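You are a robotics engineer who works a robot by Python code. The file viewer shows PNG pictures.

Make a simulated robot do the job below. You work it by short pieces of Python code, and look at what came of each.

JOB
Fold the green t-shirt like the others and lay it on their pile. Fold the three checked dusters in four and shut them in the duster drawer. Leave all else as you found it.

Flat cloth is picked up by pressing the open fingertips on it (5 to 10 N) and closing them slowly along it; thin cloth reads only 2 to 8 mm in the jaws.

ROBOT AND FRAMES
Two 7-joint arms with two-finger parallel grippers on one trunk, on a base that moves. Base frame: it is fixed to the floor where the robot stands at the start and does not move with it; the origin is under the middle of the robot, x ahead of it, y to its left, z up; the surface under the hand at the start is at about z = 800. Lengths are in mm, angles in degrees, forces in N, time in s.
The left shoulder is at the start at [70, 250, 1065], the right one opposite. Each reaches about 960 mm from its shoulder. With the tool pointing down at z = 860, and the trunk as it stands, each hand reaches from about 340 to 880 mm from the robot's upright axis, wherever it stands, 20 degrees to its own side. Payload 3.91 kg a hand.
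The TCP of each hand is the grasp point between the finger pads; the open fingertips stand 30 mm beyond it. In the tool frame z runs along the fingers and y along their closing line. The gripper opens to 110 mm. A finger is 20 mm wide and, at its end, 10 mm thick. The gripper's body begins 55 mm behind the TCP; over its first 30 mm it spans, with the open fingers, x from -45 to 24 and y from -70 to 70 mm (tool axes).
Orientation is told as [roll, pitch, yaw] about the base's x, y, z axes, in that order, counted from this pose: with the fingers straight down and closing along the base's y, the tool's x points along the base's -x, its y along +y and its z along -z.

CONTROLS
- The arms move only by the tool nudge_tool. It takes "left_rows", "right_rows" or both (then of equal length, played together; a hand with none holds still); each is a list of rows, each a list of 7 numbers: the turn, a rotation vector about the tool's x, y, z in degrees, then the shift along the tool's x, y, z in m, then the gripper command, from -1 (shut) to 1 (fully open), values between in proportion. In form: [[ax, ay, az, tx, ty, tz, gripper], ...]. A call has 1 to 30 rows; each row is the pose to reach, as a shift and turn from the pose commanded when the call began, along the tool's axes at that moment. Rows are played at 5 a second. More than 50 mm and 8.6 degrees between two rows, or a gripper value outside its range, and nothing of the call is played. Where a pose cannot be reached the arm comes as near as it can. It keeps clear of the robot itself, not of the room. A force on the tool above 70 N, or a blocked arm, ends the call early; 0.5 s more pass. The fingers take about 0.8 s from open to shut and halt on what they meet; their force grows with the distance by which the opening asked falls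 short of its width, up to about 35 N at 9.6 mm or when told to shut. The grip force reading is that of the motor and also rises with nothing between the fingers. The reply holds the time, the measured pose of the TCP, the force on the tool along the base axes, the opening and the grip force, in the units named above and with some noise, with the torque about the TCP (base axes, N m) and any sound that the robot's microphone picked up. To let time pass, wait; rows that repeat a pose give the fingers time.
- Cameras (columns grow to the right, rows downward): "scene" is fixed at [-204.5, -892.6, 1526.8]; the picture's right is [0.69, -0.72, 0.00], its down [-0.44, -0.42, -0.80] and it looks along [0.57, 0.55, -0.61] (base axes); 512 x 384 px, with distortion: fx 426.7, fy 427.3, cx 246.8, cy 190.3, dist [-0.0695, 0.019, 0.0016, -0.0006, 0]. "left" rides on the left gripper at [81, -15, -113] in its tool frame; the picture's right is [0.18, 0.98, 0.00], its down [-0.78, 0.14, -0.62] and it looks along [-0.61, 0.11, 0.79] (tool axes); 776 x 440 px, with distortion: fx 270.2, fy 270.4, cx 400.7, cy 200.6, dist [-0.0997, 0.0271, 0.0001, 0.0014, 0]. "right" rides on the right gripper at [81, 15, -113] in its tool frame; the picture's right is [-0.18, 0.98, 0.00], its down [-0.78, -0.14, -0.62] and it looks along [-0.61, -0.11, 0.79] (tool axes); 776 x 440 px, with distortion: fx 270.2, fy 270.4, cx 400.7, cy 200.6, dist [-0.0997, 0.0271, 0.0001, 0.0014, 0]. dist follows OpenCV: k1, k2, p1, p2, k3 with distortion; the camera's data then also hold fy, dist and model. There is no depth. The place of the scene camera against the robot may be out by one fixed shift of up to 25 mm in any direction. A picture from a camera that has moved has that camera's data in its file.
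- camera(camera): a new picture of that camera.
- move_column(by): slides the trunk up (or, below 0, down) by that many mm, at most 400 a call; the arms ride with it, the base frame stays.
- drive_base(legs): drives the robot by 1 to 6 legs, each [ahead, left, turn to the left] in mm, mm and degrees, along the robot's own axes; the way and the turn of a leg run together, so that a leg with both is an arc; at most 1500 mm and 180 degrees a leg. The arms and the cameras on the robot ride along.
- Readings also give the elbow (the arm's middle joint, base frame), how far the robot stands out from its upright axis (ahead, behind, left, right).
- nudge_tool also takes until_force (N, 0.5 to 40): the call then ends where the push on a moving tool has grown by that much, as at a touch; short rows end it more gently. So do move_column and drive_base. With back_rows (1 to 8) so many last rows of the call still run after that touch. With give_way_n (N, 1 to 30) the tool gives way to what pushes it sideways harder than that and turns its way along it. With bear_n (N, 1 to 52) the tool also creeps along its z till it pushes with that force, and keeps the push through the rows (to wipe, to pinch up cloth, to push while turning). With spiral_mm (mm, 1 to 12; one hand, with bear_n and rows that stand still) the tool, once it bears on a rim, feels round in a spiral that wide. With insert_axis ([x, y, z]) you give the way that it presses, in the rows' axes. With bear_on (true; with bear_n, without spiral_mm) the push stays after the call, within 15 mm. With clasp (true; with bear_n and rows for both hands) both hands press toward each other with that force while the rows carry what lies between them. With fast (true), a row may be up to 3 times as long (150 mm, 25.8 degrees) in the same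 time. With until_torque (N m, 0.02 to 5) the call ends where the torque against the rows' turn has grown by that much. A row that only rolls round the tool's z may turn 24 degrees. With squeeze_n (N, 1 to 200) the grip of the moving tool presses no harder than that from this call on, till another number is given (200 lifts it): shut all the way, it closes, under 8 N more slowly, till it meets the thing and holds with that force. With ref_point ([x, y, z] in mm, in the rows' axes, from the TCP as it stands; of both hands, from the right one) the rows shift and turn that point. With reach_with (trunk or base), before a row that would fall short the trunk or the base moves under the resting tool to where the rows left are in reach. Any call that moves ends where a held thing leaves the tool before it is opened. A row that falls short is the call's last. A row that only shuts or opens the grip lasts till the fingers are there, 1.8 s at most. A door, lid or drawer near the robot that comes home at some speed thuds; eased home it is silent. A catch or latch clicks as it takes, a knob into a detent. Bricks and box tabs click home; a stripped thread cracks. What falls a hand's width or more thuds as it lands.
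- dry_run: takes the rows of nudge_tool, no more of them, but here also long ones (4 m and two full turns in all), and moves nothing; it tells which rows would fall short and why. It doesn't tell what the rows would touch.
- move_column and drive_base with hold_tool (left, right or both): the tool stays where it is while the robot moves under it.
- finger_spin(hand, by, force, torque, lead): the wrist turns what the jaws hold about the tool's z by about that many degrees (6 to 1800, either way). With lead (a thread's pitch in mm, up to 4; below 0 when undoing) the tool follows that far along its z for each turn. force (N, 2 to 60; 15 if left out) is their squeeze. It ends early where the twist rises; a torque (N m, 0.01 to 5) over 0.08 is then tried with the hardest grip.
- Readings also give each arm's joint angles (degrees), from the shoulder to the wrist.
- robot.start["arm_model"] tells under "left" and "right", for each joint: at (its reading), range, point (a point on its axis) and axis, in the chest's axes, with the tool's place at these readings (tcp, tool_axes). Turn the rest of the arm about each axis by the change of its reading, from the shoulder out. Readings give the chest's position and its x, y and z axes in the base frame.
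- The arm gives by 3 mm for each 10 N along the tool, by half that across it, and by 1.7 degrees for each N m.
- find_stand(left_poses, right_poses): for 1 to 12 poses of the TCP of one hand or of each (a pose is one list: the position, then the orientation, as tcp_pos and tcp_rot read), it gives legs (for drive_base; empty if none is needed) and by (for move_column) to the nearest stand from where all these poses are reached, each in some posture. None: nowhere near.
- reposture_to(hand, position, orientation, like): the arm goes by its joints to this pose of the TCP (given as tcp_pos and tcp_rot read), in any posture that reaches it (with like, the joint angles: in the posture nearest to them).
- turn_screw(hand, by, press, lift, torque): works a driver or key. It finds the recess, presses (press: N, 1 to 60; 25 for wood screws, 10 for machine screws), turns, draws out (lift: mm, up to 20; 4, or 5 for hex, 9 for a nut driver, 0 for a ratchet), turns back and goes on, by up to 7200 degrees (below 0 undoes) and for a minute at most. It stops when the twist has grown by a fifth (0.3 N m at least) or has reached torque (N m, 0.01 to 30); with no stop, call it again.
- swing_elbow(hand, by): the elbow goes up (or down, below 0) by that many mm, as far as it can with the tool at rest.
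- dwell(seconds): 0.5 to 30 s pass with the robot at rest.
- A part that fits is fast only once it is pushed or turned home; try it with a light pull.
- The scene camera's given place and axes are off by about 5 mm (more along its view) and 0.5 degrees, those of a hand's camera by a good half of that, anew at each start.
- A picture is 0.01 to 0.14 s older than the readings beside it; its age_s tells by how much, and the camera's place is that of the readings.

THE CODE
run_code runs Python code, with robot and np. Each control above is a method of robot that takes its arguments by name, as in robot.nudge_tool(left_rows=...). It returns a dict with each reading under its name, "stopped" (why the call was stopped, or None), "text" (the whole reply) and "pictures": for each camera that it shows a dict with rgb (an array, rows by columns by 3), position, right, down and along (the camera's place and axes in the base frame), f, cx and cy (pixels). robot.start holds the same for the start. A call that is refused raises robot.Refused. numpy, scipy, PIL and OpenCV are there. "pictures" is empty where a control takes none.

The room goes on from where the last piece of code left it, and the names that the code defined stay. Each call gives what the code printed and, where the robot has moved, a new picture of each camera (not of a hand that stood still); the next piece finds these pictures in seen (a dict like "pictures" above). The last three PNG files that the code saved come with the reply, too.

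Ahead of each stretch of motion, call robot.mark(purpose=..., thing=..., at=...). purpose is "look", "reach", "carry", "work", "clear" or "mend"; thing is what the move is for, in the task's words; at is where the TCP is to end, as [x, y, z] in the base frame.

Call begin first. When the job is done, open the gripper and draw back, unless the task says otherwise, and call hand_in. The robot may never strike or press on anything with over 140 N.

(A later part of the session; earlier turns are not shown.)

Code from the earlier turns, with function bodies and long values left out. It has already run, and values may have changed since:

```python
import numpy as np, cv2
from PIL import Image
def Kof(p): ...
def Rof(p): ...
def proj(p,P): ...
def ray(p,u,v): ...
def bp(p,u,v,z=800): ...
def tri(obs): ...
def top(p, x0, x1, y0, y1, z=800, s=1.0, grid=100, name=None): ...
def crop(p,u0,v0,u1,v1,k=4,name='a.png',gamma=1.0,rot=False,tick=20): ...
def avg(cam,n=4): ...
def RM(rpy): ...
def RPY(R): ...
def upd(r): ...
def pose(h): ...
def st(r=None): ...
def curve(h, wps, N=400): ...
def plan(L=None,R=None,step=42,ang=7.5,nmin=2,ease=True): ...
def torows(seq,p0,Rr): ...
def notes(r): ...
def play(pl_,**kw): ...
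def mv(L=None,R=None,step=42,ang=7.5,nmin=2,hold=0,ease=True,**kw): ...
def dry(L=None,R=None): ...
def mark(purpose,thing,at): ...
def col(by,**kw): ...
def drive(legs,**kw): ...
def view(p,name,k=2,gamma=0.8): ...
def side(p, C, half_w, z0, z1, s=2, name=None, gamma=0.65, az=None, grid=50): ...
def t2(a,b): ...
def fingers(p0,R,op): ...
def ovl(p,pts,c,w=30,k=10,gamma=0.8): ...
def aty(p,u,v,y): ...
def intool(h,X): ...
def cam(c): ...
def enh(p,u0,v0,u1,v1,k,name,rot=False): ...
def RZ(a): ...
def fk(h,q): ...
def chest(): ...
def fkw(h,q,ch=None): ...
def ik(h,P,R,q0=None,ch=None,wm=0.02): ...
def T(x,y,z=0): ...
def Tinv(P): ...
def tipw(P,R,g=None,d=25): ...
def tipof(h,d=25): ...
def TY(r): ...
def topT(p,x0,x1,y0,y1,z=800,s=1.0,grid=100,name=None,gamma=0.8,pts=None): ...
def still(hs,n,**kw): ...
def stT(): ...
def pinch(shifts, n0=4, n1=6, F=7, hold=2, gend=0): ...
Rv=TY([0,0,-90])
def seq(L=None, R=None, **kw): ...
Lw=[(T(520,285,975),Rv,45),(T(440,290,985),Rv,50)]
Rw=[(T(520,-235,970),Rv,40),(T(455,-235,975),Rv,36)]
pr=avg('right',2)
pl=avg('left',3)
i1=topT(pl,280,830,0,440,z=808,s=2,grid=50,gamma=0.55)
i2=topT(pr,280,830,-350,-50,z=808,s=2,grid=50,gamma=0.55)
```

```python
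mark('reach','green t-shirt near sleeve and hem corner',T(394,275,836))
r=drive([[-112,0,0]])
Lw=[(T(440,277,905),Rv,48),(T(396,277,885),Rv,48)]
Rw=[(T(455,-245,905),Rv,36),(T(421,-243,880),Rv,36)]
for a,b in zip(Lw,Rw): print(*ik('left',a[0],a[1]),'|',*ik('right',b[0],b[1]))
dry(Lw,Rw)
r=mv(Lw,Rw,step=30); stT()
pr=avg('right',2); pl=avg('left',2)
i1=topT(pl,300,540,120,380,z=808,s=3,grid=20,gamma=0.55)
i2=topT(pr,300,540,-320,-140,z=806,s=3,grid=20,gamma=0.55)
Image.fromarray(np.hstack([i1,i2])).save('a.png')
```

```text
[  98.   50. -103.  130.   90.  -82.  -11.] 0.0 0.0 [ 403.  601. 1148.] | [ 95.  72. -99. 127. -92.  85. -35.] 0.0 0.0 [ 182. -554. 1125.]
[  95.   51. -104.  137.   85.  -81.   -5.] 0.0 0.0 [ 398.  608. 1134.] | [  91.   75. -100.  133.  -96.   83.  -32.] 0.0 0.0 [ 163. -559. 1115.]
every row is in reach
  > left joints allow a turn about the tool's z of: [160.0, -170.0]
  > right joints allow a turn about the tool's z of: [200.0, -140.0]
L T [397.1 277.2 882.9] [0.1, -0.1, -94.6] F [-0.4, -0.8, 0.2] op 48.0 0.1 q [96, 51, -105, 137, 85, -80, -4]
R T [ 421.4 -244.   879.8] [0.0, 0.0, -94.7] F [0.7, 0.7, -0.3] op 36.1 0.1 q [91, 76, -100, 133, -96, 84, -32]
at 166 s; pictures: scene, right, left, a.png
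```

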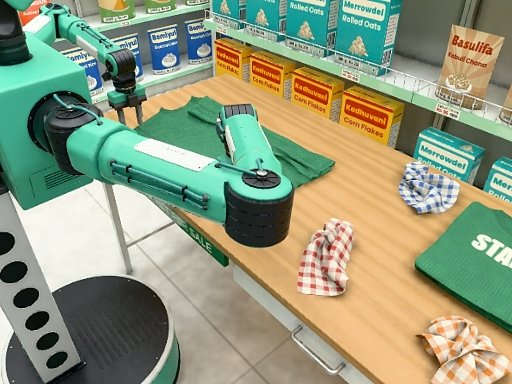

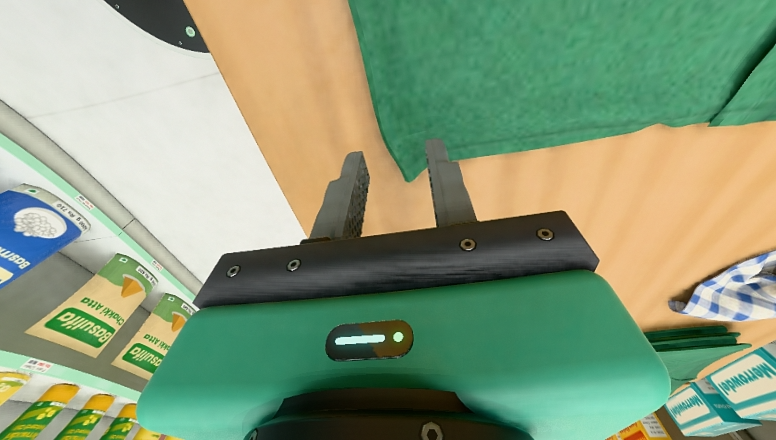

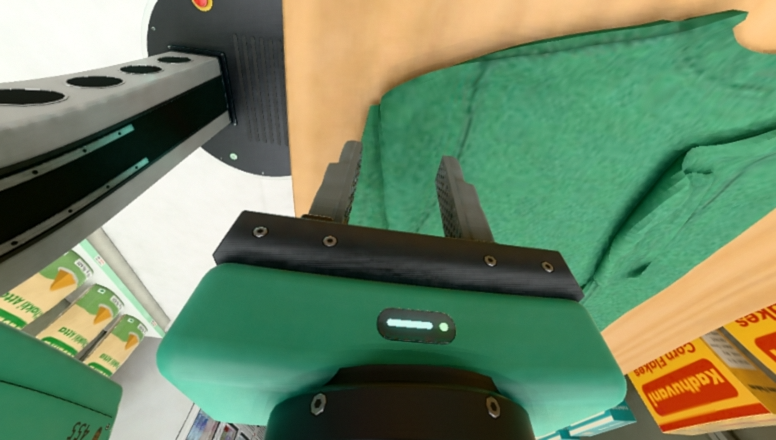

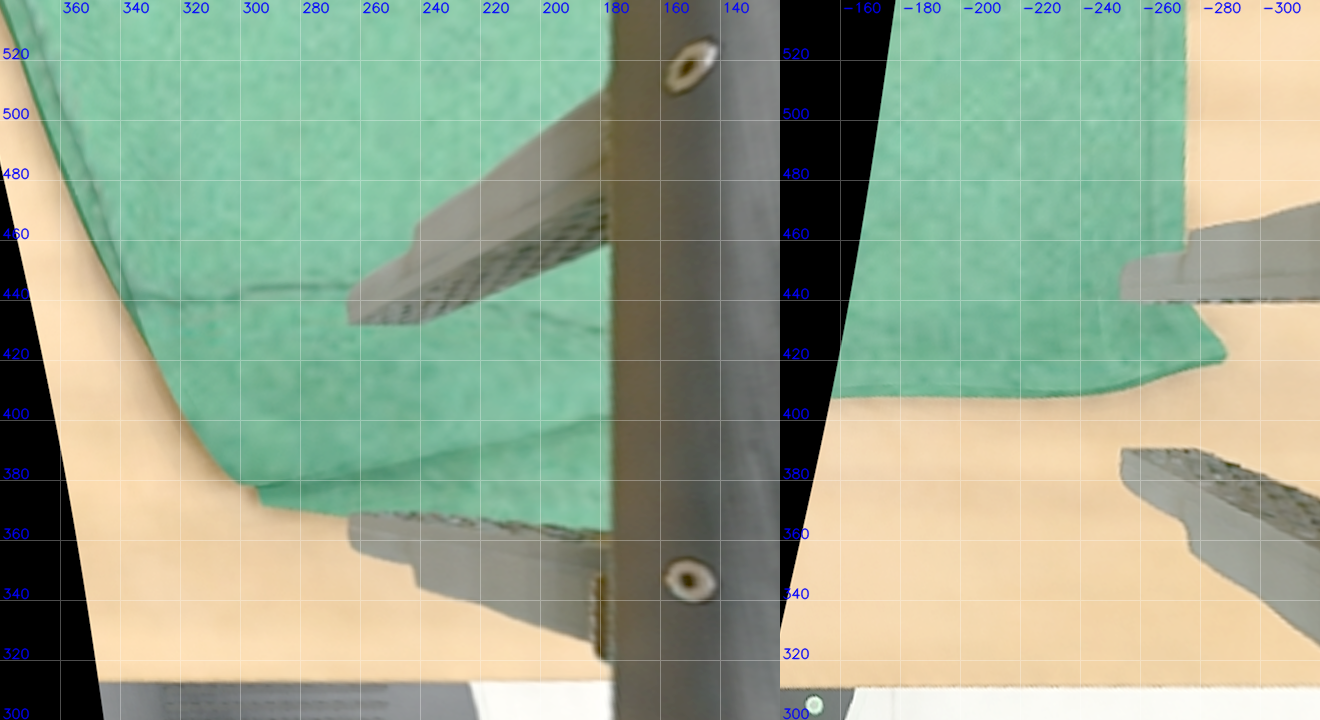

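```python
r=mv([(T(388,276,841),Rv,48)],[(T(422,-246,839),Rv,36)],step=24)
mark('work','green t-shirt: pinch the near side',T(402,276,833))
r=pinch({'left':T(14,0),'right':T(8,0)},n0=5); stT()
```

```text
> left joints allow a turn about the tool's z of: [170.0, -180.0]
  > right joints allow a turn about the tool's z of: [200.0, -140.0]
  > left joints allow a turn about the tool's z of: [170.0, -180.0]
  > right joints allow a turn about the tool's z of: [200.0, -140.0]
L T [401.1 276.5 835.8] [-0.3, -0.1, -95.4] F [-3.2, -0.2, 7.7] op 3.7 34.8 q [90, 50, -108, 135, 78, -77, -5]
R T [ 430.  -246.6  833.2] [0.1, 0.1, -94.9] F [-1.8, 0.7, 5.8] op 3.0 34.8 q [86, 74, -102, 130, -102, 78, -32]
at 170 s; pictures: scene, right, left
```

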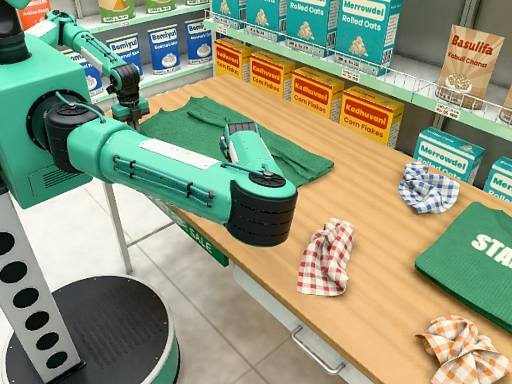

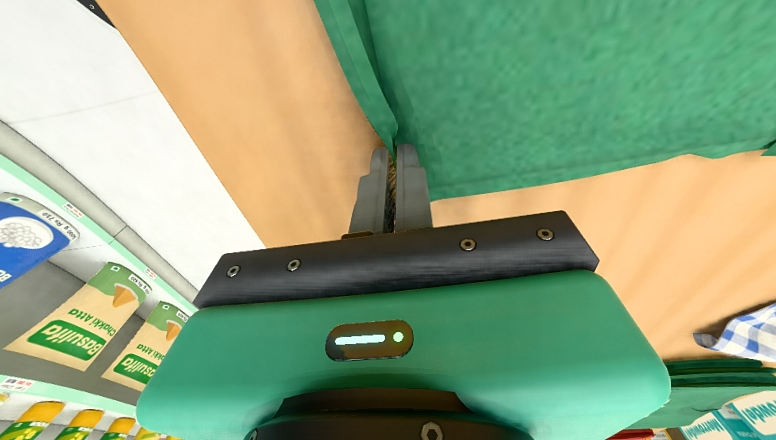

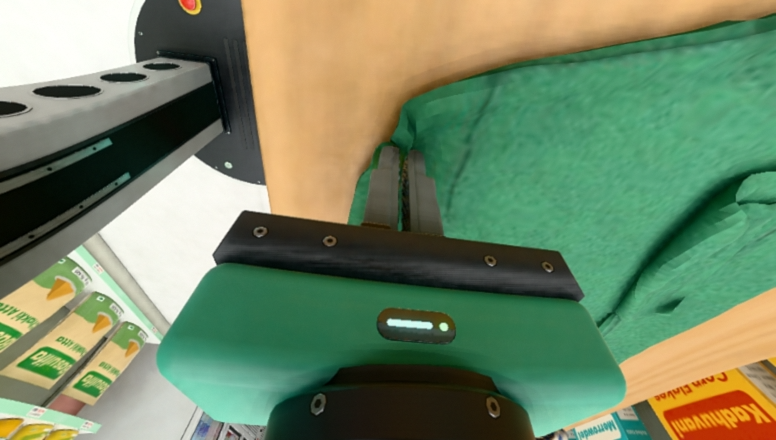

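```python
Lw=[(T(412,278,872),Rv),(T(448,280,912),Rv),(T(502,280,928),Rv),(T(552,279,900),Rv),(T(574,277,860),Rv)]
Rw=[(T(437,-248,860),Rv),(T(462,-250,886),Rv),(T(502,-251,897),Rv),(T(542,-250,880),Rv),(T(562,-248,853),Rv)]
mark('work','green t-shirt: fold the near side in',T(580,277,850))
r=mv(Lw,Rw,step=24); stT()
pr=avg('right',2); pl=avg('left',2); ps=avg('scene',2)
i1=topT(pl,420,820,100,440,z=810,s=2.2,grid=50,gamma=0.6)
i2=topT(pr,420,820,-350,-100,z=808,s=2.2,grid=50,gamma=0.6)
Image.fromarray(np.hstack([i1,i2])).save('a.png')
```

```text
> left joints allow a turn about the tool's z of: [140.0, -200.0]
  > right joints allow a turn about the tool's z of: [210.0, -130.0]
  off right 4.4
L T [575.1 278.5 857.8] [0.0, 0.1, -94.4] F [-0.2, 1.0, 0.1] op 3.6 35.4 q [92, 42, -102, 106, 88, -79, -26]
R T [ 562.8 -248.8  848.7] [0.0, 0.1, -94.9] F [0.1, 0.9, 0.2] op 3.0 35.2 q [87, 61, -98, 108, -95, 80, -42]
at 173 s; pictures: scene, right, left, a.png
```

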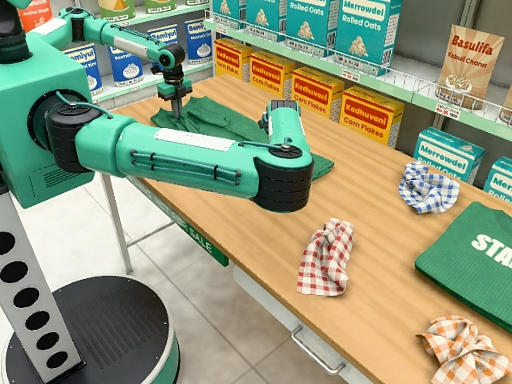

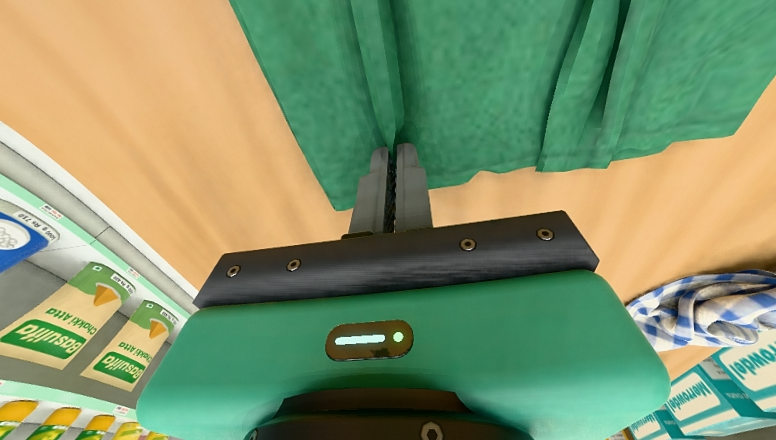

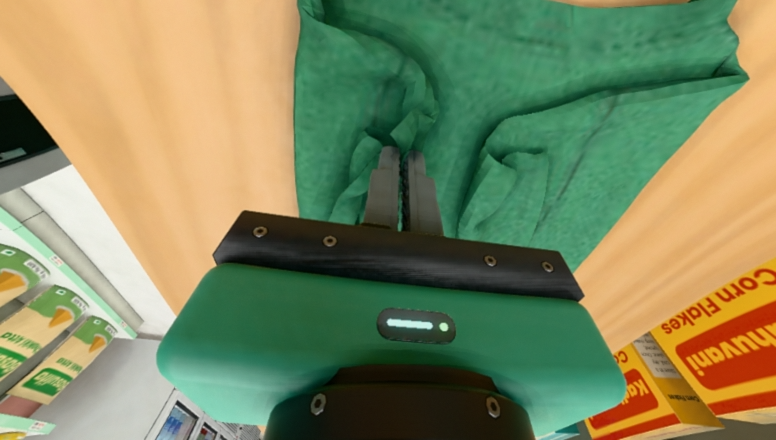

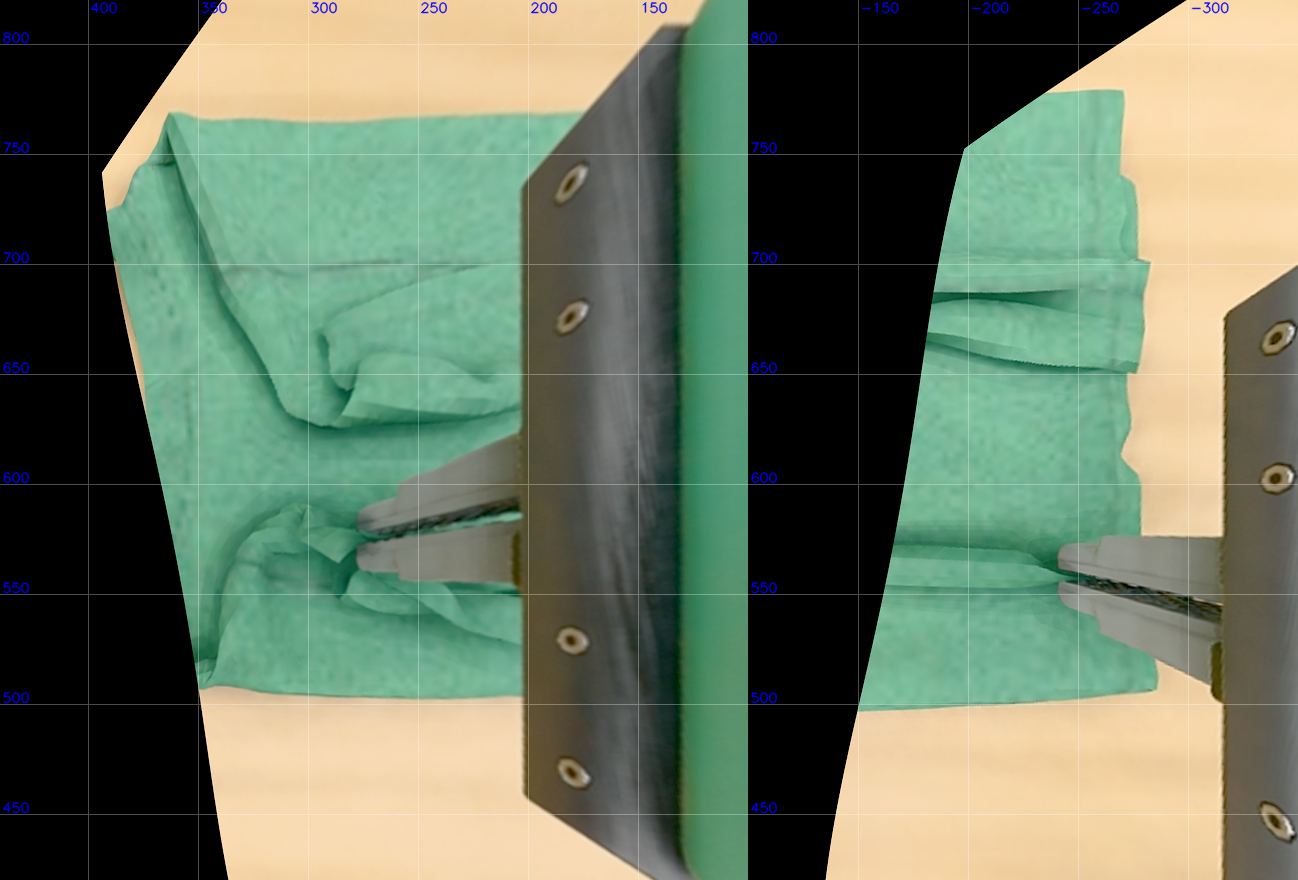

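```python
mark('clear','green t-shirt',T(620,275,960))
r=seq([(T(575,279,852),Rv,0),(T(583,279,851),Rv,24),(T(590,279,852),Rv,38),(T(596,279,860),Rv,40),(T(606,279,886),Rv,40),(T(615,280,925),Rv,44),(T(622,282,970),Rv,48),(T(628,284,1000),Rv,50)],
      [(T(569,-250,843),Rv,0),(T(577,-250,843),Rv,24),(T(584,-250,844),Rv,38),(T(591,-250,852),Rv,40),(T(604,-246,878),Rv,40),(T(615,-230,918),Rv,44),(T(622,-210,960),Rv,48),(T(628,-195,990),Rv,50)])
stT()
pr=avg('right',2); pl=avg('left',2); ps=avg('scene',3)
i1=topT(pl,420,850,0,460,z=810,s=2,grid=50,gamma=0.6)
i2=topT(pr,420,850,-350,0,z=808,s=2,grid=50,gamma=0.6)
Image.fromarray(np.hstack([i1,i2])).save('a.png')
topT(ps,400,900,-350,500,z=808,s=1.6,name='b.png',gamma=0.65);
```

```text
> left joints allow a turn about the tool's z of: [130.0, -210.0]
  > right joints allow a turn about the tool's z of: [210.0, -130.0]
L T [ 627.6  281.3 1000. ] [-0.2, 0.1, -94.7] F [-0.3, -1.0, 0.3] op 49.6 0.1 q [103, 39, -97, 95, 100, -90, -35]
R T [ 629.3 -194.   989.3] [-0.3, -0.5, -94.4] F [0.3, -1.0, 1.0] op 50.2 0.0 q [99, 50, -93, 97, -84, 94, -43]
at 176 s; pictures: scene, right, left, a.png, b.png
```

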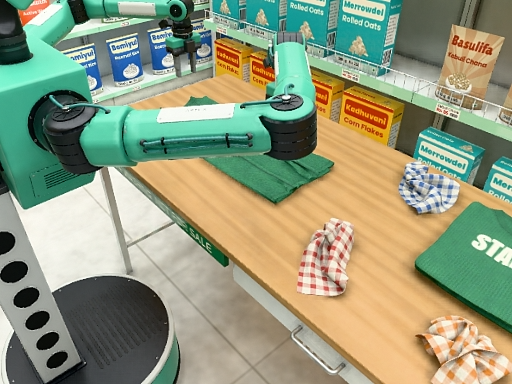

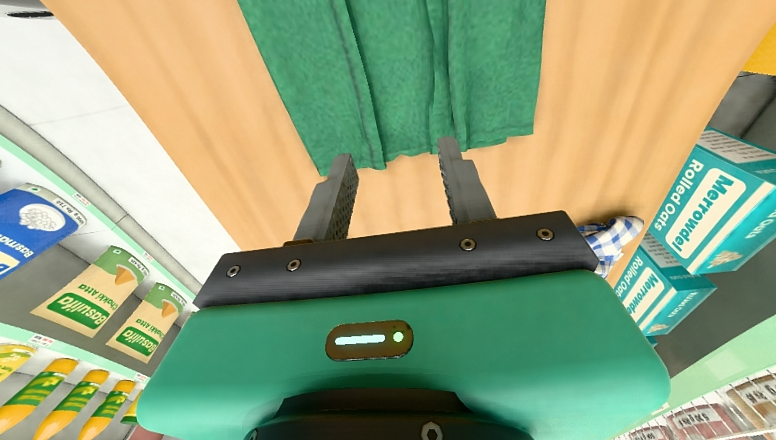

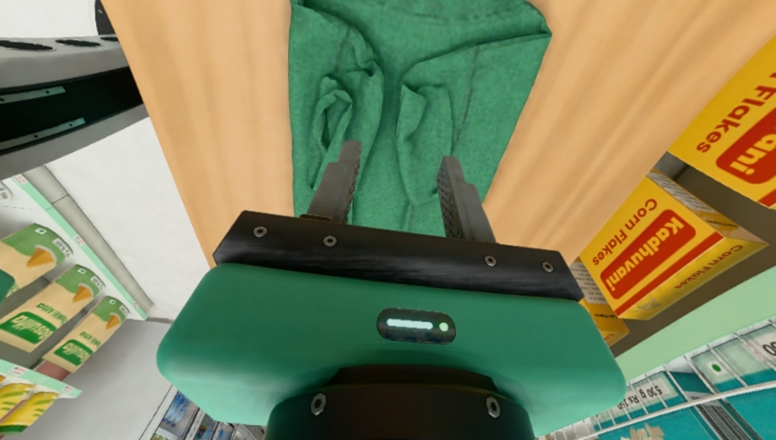

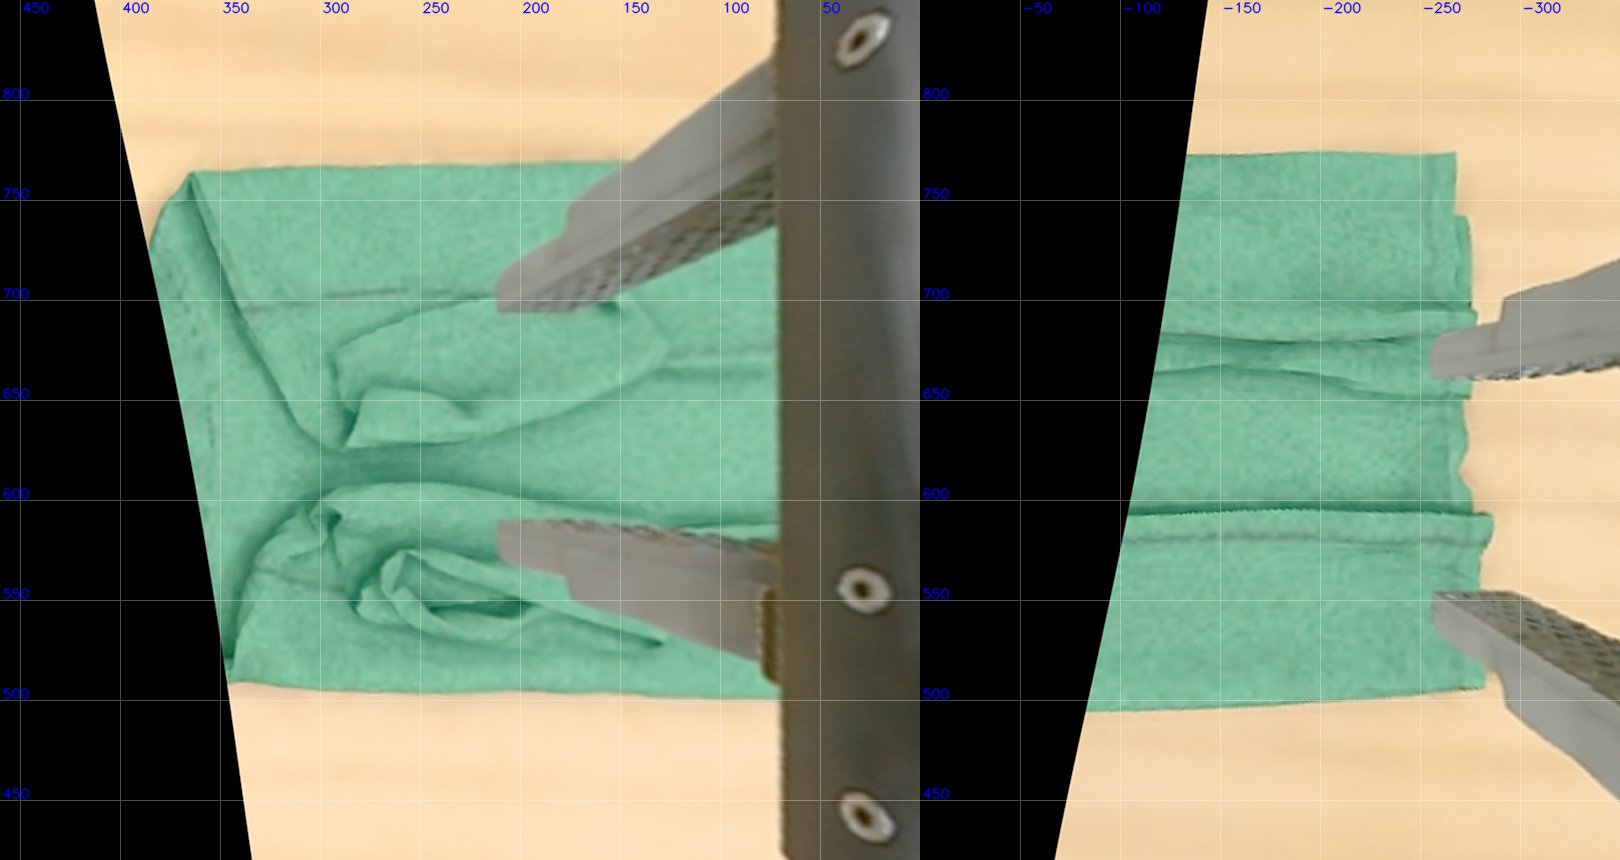

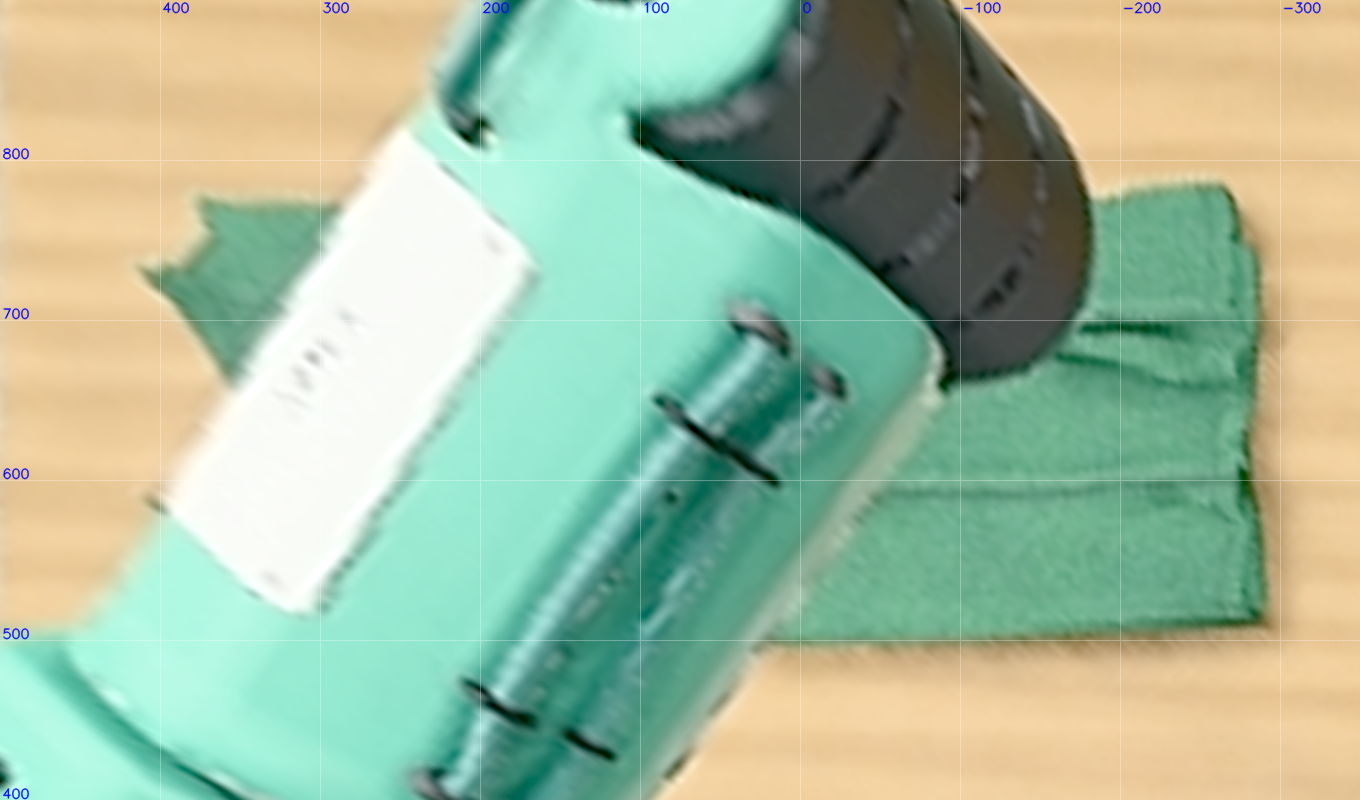

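```python
pl=avg('left',5)
crop(pl,275,0,500,235,5,'a.png',0.55,tick=10)
enh(pl,275,0,500,235,5,'b.png')
```

```text
at 176 s; pictures: a.png, b.png
```

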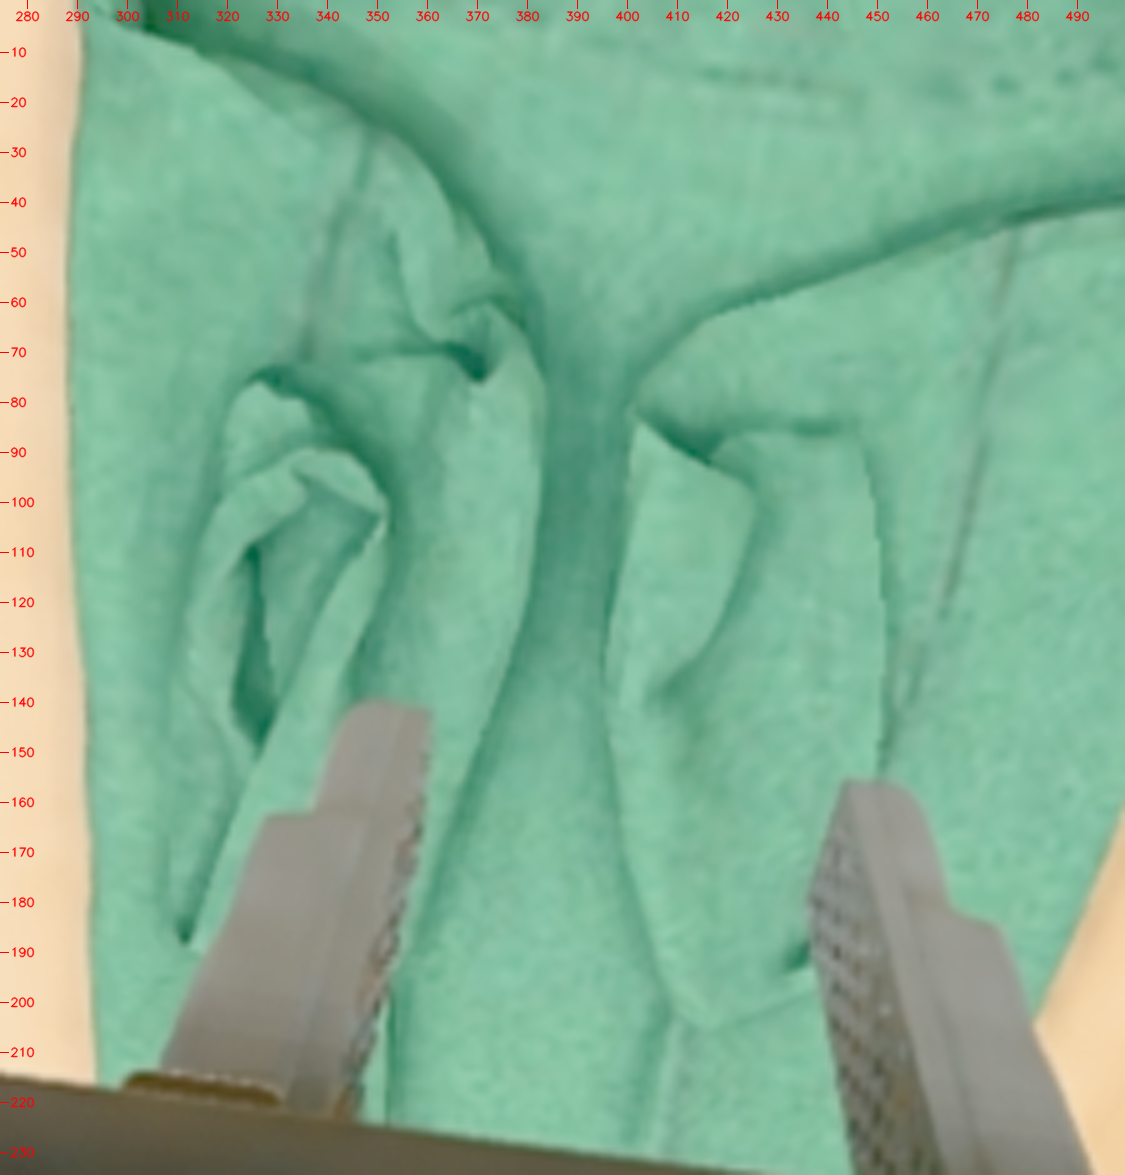

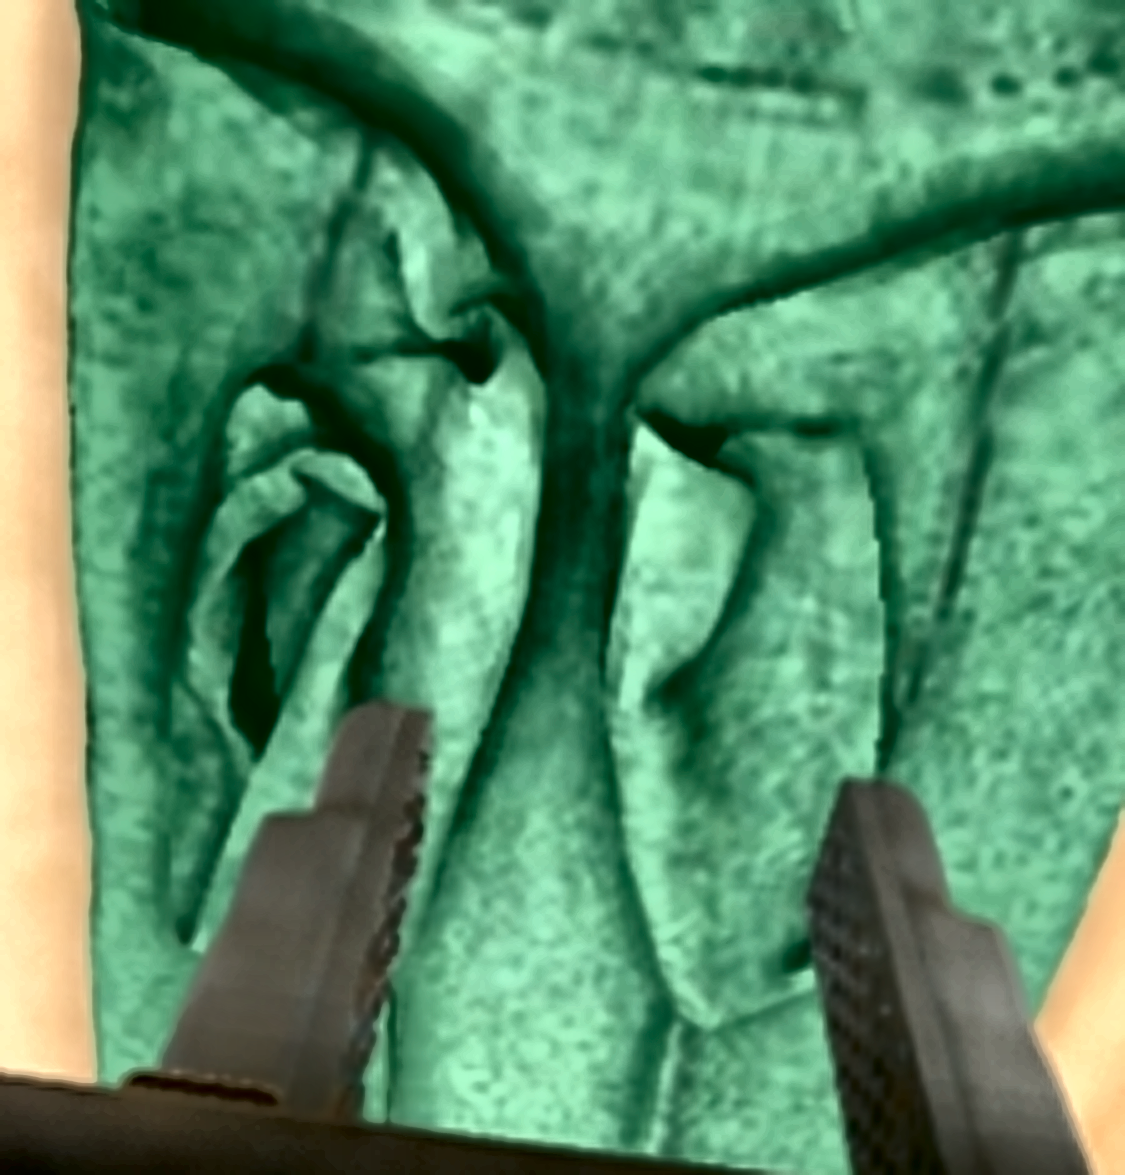

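```python
for uv in[(345,97),(335,92),(351,103),(320,105),(326,77)]:
    print(uv,[Tinv(bp(pl,*uv,z)).round().tolist() for z in(820,835)])
mark('reach','green t-shirt near sleeve',T(566,262,848))
r=mv([(T(570,263,905),Rv,36)],step=32)
pl2=avg('left',3); crop(pl2,300,40,500,235,5,'a.png',0.55,tick=10); stT()
```

```text
(345, 97) [[569.0, 266.0, 820.0], [571.0, 271.0, 835.0]]
(335, 92) [[558.0, 269.0, 820.0], [560.0, 274.0, 835.0]]
(351, 103) [[575.0, 260.0, 820.0], [577.0, 266.0, 835.0]]
(320, 105) [[542.0, 252.0, 820.0], [545.0, 258.0, 835.0]]
(326, 77) [[548.0, 283.0, 820.0], [551.0, 287.0, 835.0]]
  > left joints allow a turn about the tool's z of: [140.0, -210.0]
L T [569.1 264.3 903.7] [0.0, -0.1, -94.9] F [0.2, -0.8, -1.2] op 36.4 0.0 q [97, 41, -101, 108, 93, -82, -25]
R T [ 629.3 -193.9  989.3] [-0.3, -0.5, -94.4] F [0.0, -0.3, 0.3] op 50.2 0.0 q [99, 49, -93, 96, -84, 94, -43]
at 178 s; pictures: scene, left, a.png
```

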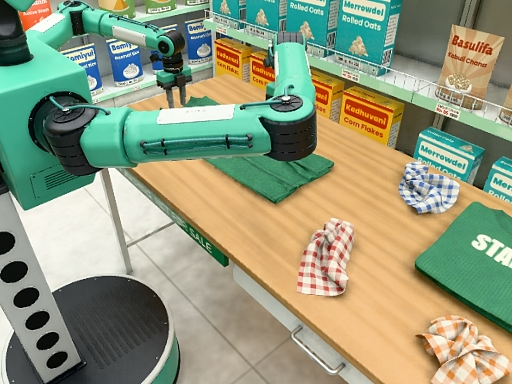

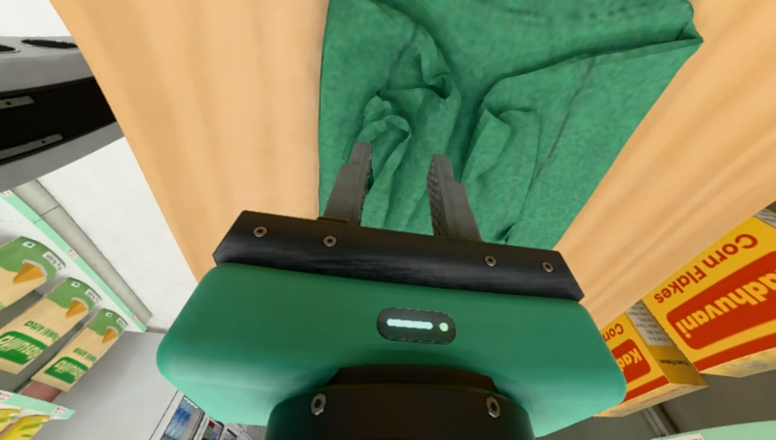

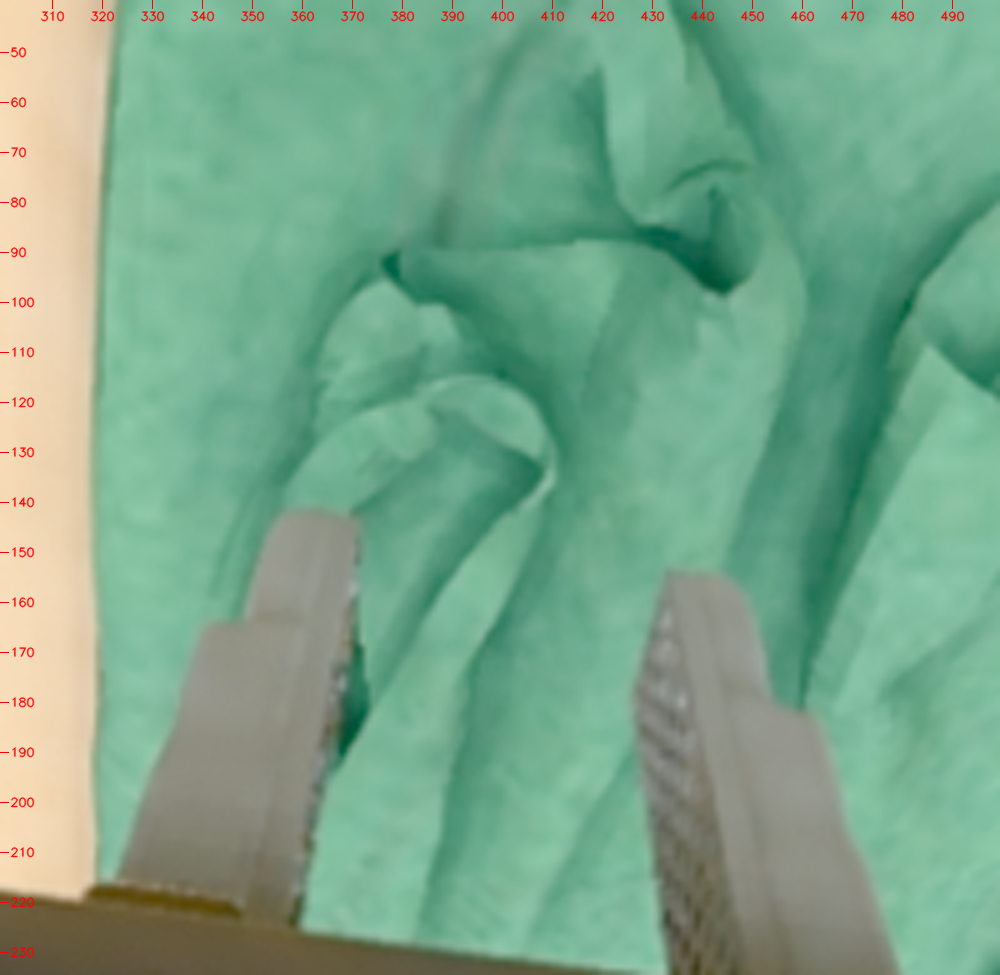

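```python
for a,b in[((351,103),(409,134)),((333,92),(386,118)),((326,75),(377,93)),((370,75),(444,97)),((402,84),(485,110))]:
    X,e=tri([(pl,*a),(pl2,*b)]); print(Tinv(X).round(),e)
```

```text
[576. 261. 823.] [0.7, 0.7]
[556. 270. 824.] [0.2, 0.2]
[547. 285. 818.] [0.2, 0.2]
[593. 295. 830.] [0.5, 0.5]
[626. 290. 825.] [0.7, 0.7]
at 178 s; pictures: none, as the robot has not moved
```

```python
r=mv([(T(564,266,843),Rv,38)],step=24)
r=mv([(None,None,0)],nmin=4,hold=1); stT()
mark('work','green t-shirt: draw the sleeve out flat',T(680,255,852))
r=mv([(T(580,265,872),Rv),(T(620,261,880),Rv),(T(660,256,866),Rv)],step=22); stT()
pl2=avg('left',2); crop(pl2,180,0,600,235,3.4,'a.png',0.55,tick=20)
topT(pl2,440,820,140,420,z=810,s=2.6,grid=50,gamma=0.55,name='b.png');
```

```text
> left joints allow a turn about the tool's z of: [140.0, -190.0]
  > left joints allow a turn about the tool's z of: [140.0, -190.0]
L T [565.1 265.7 844. ] [0.2, -0.2, -95.0] F [-0.8, 0.0, 1.8] op 2.9 34.9 q [92, 41, -104, 108, 87, -77, -24]
R T [ 629.2 -194.   989.3] [-0.3, -0.5, -94.4] F [-0.1, 0.0, -0.4] op 50.2 0.0 q [99, 49, -93, 96, -84, 94, -43]
  > left joints allow a turn about the tool's z of: [130.0, -210.0]
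L T [660.1 256.3 864.7] [-0.1, 0.3, -94.7] F [-0.4, 0.0, 0.5] op 2.8 35.1 q [92, 33, -101, 88, 91, -80, -35]
R T [ 629.2 -194.   989.3] [-0.3, -0.5, -94.4] F [0.8, -2.2, 0.5] op 50.2 0.0 q [99, 50, -93, 97, -84, 94, -43]
at 184 s; pictures: scene, left, a.png, b.png
```

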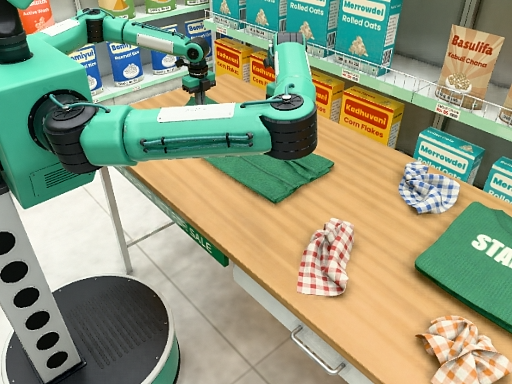

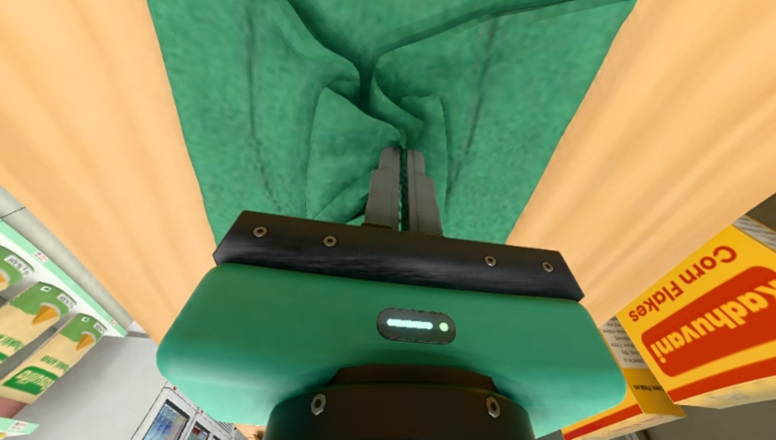

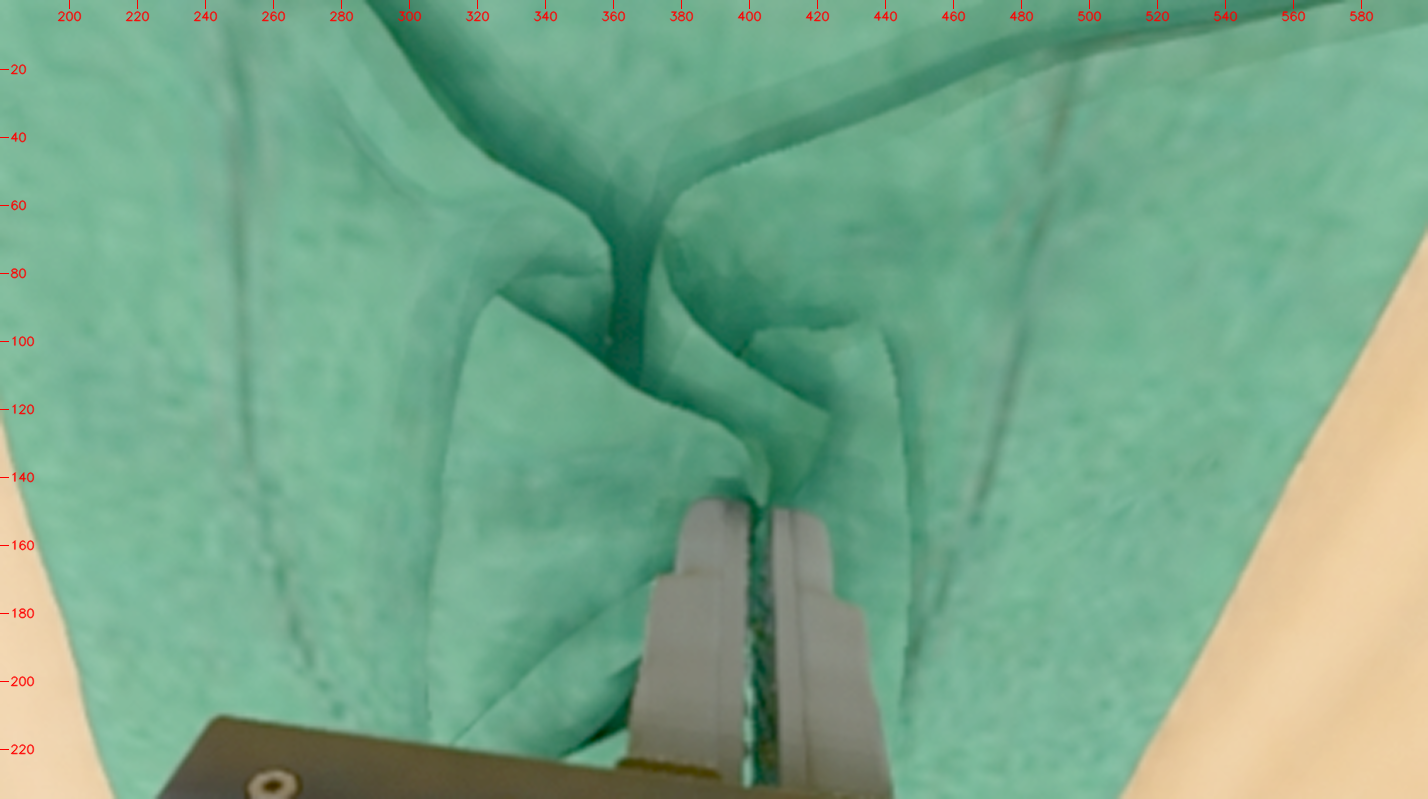

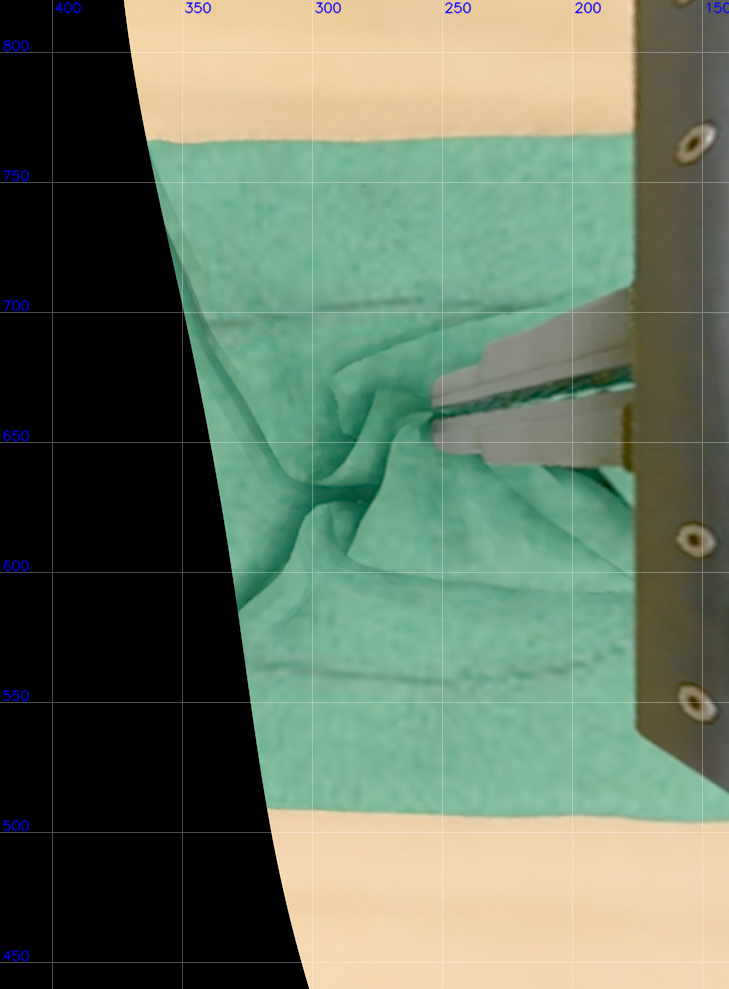

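```python
r=mv([(T(684,250,864),Rv),(T(702,244,855),Rv)],step=14); stT()
pl2=avg('left',2); 
topT(pl2,440,820,140,420,z=810,s=2.6,grid=50,gamma=0.55,name='b.png');
```

```text
> left joints allow a turn about the tool's z of: [130.0, -210.0]
L T [702.2 244.7 855.7] [0.3, 0.1, -94.6] F [-0.2, -0.5, 0.4] op 2.8 34.8 q [91, 28, -101, 78, 93, -79, -40]
R T [ 629.3 -194.1  989.3] [-0.3, -0.5, -94.4] F [-0.6, -0.3, 0.2] op 50.2 0.0 q [100, 50, -94, 97, -84, 93, -43]
at 186 s; pictures: scene, left, b.png
```

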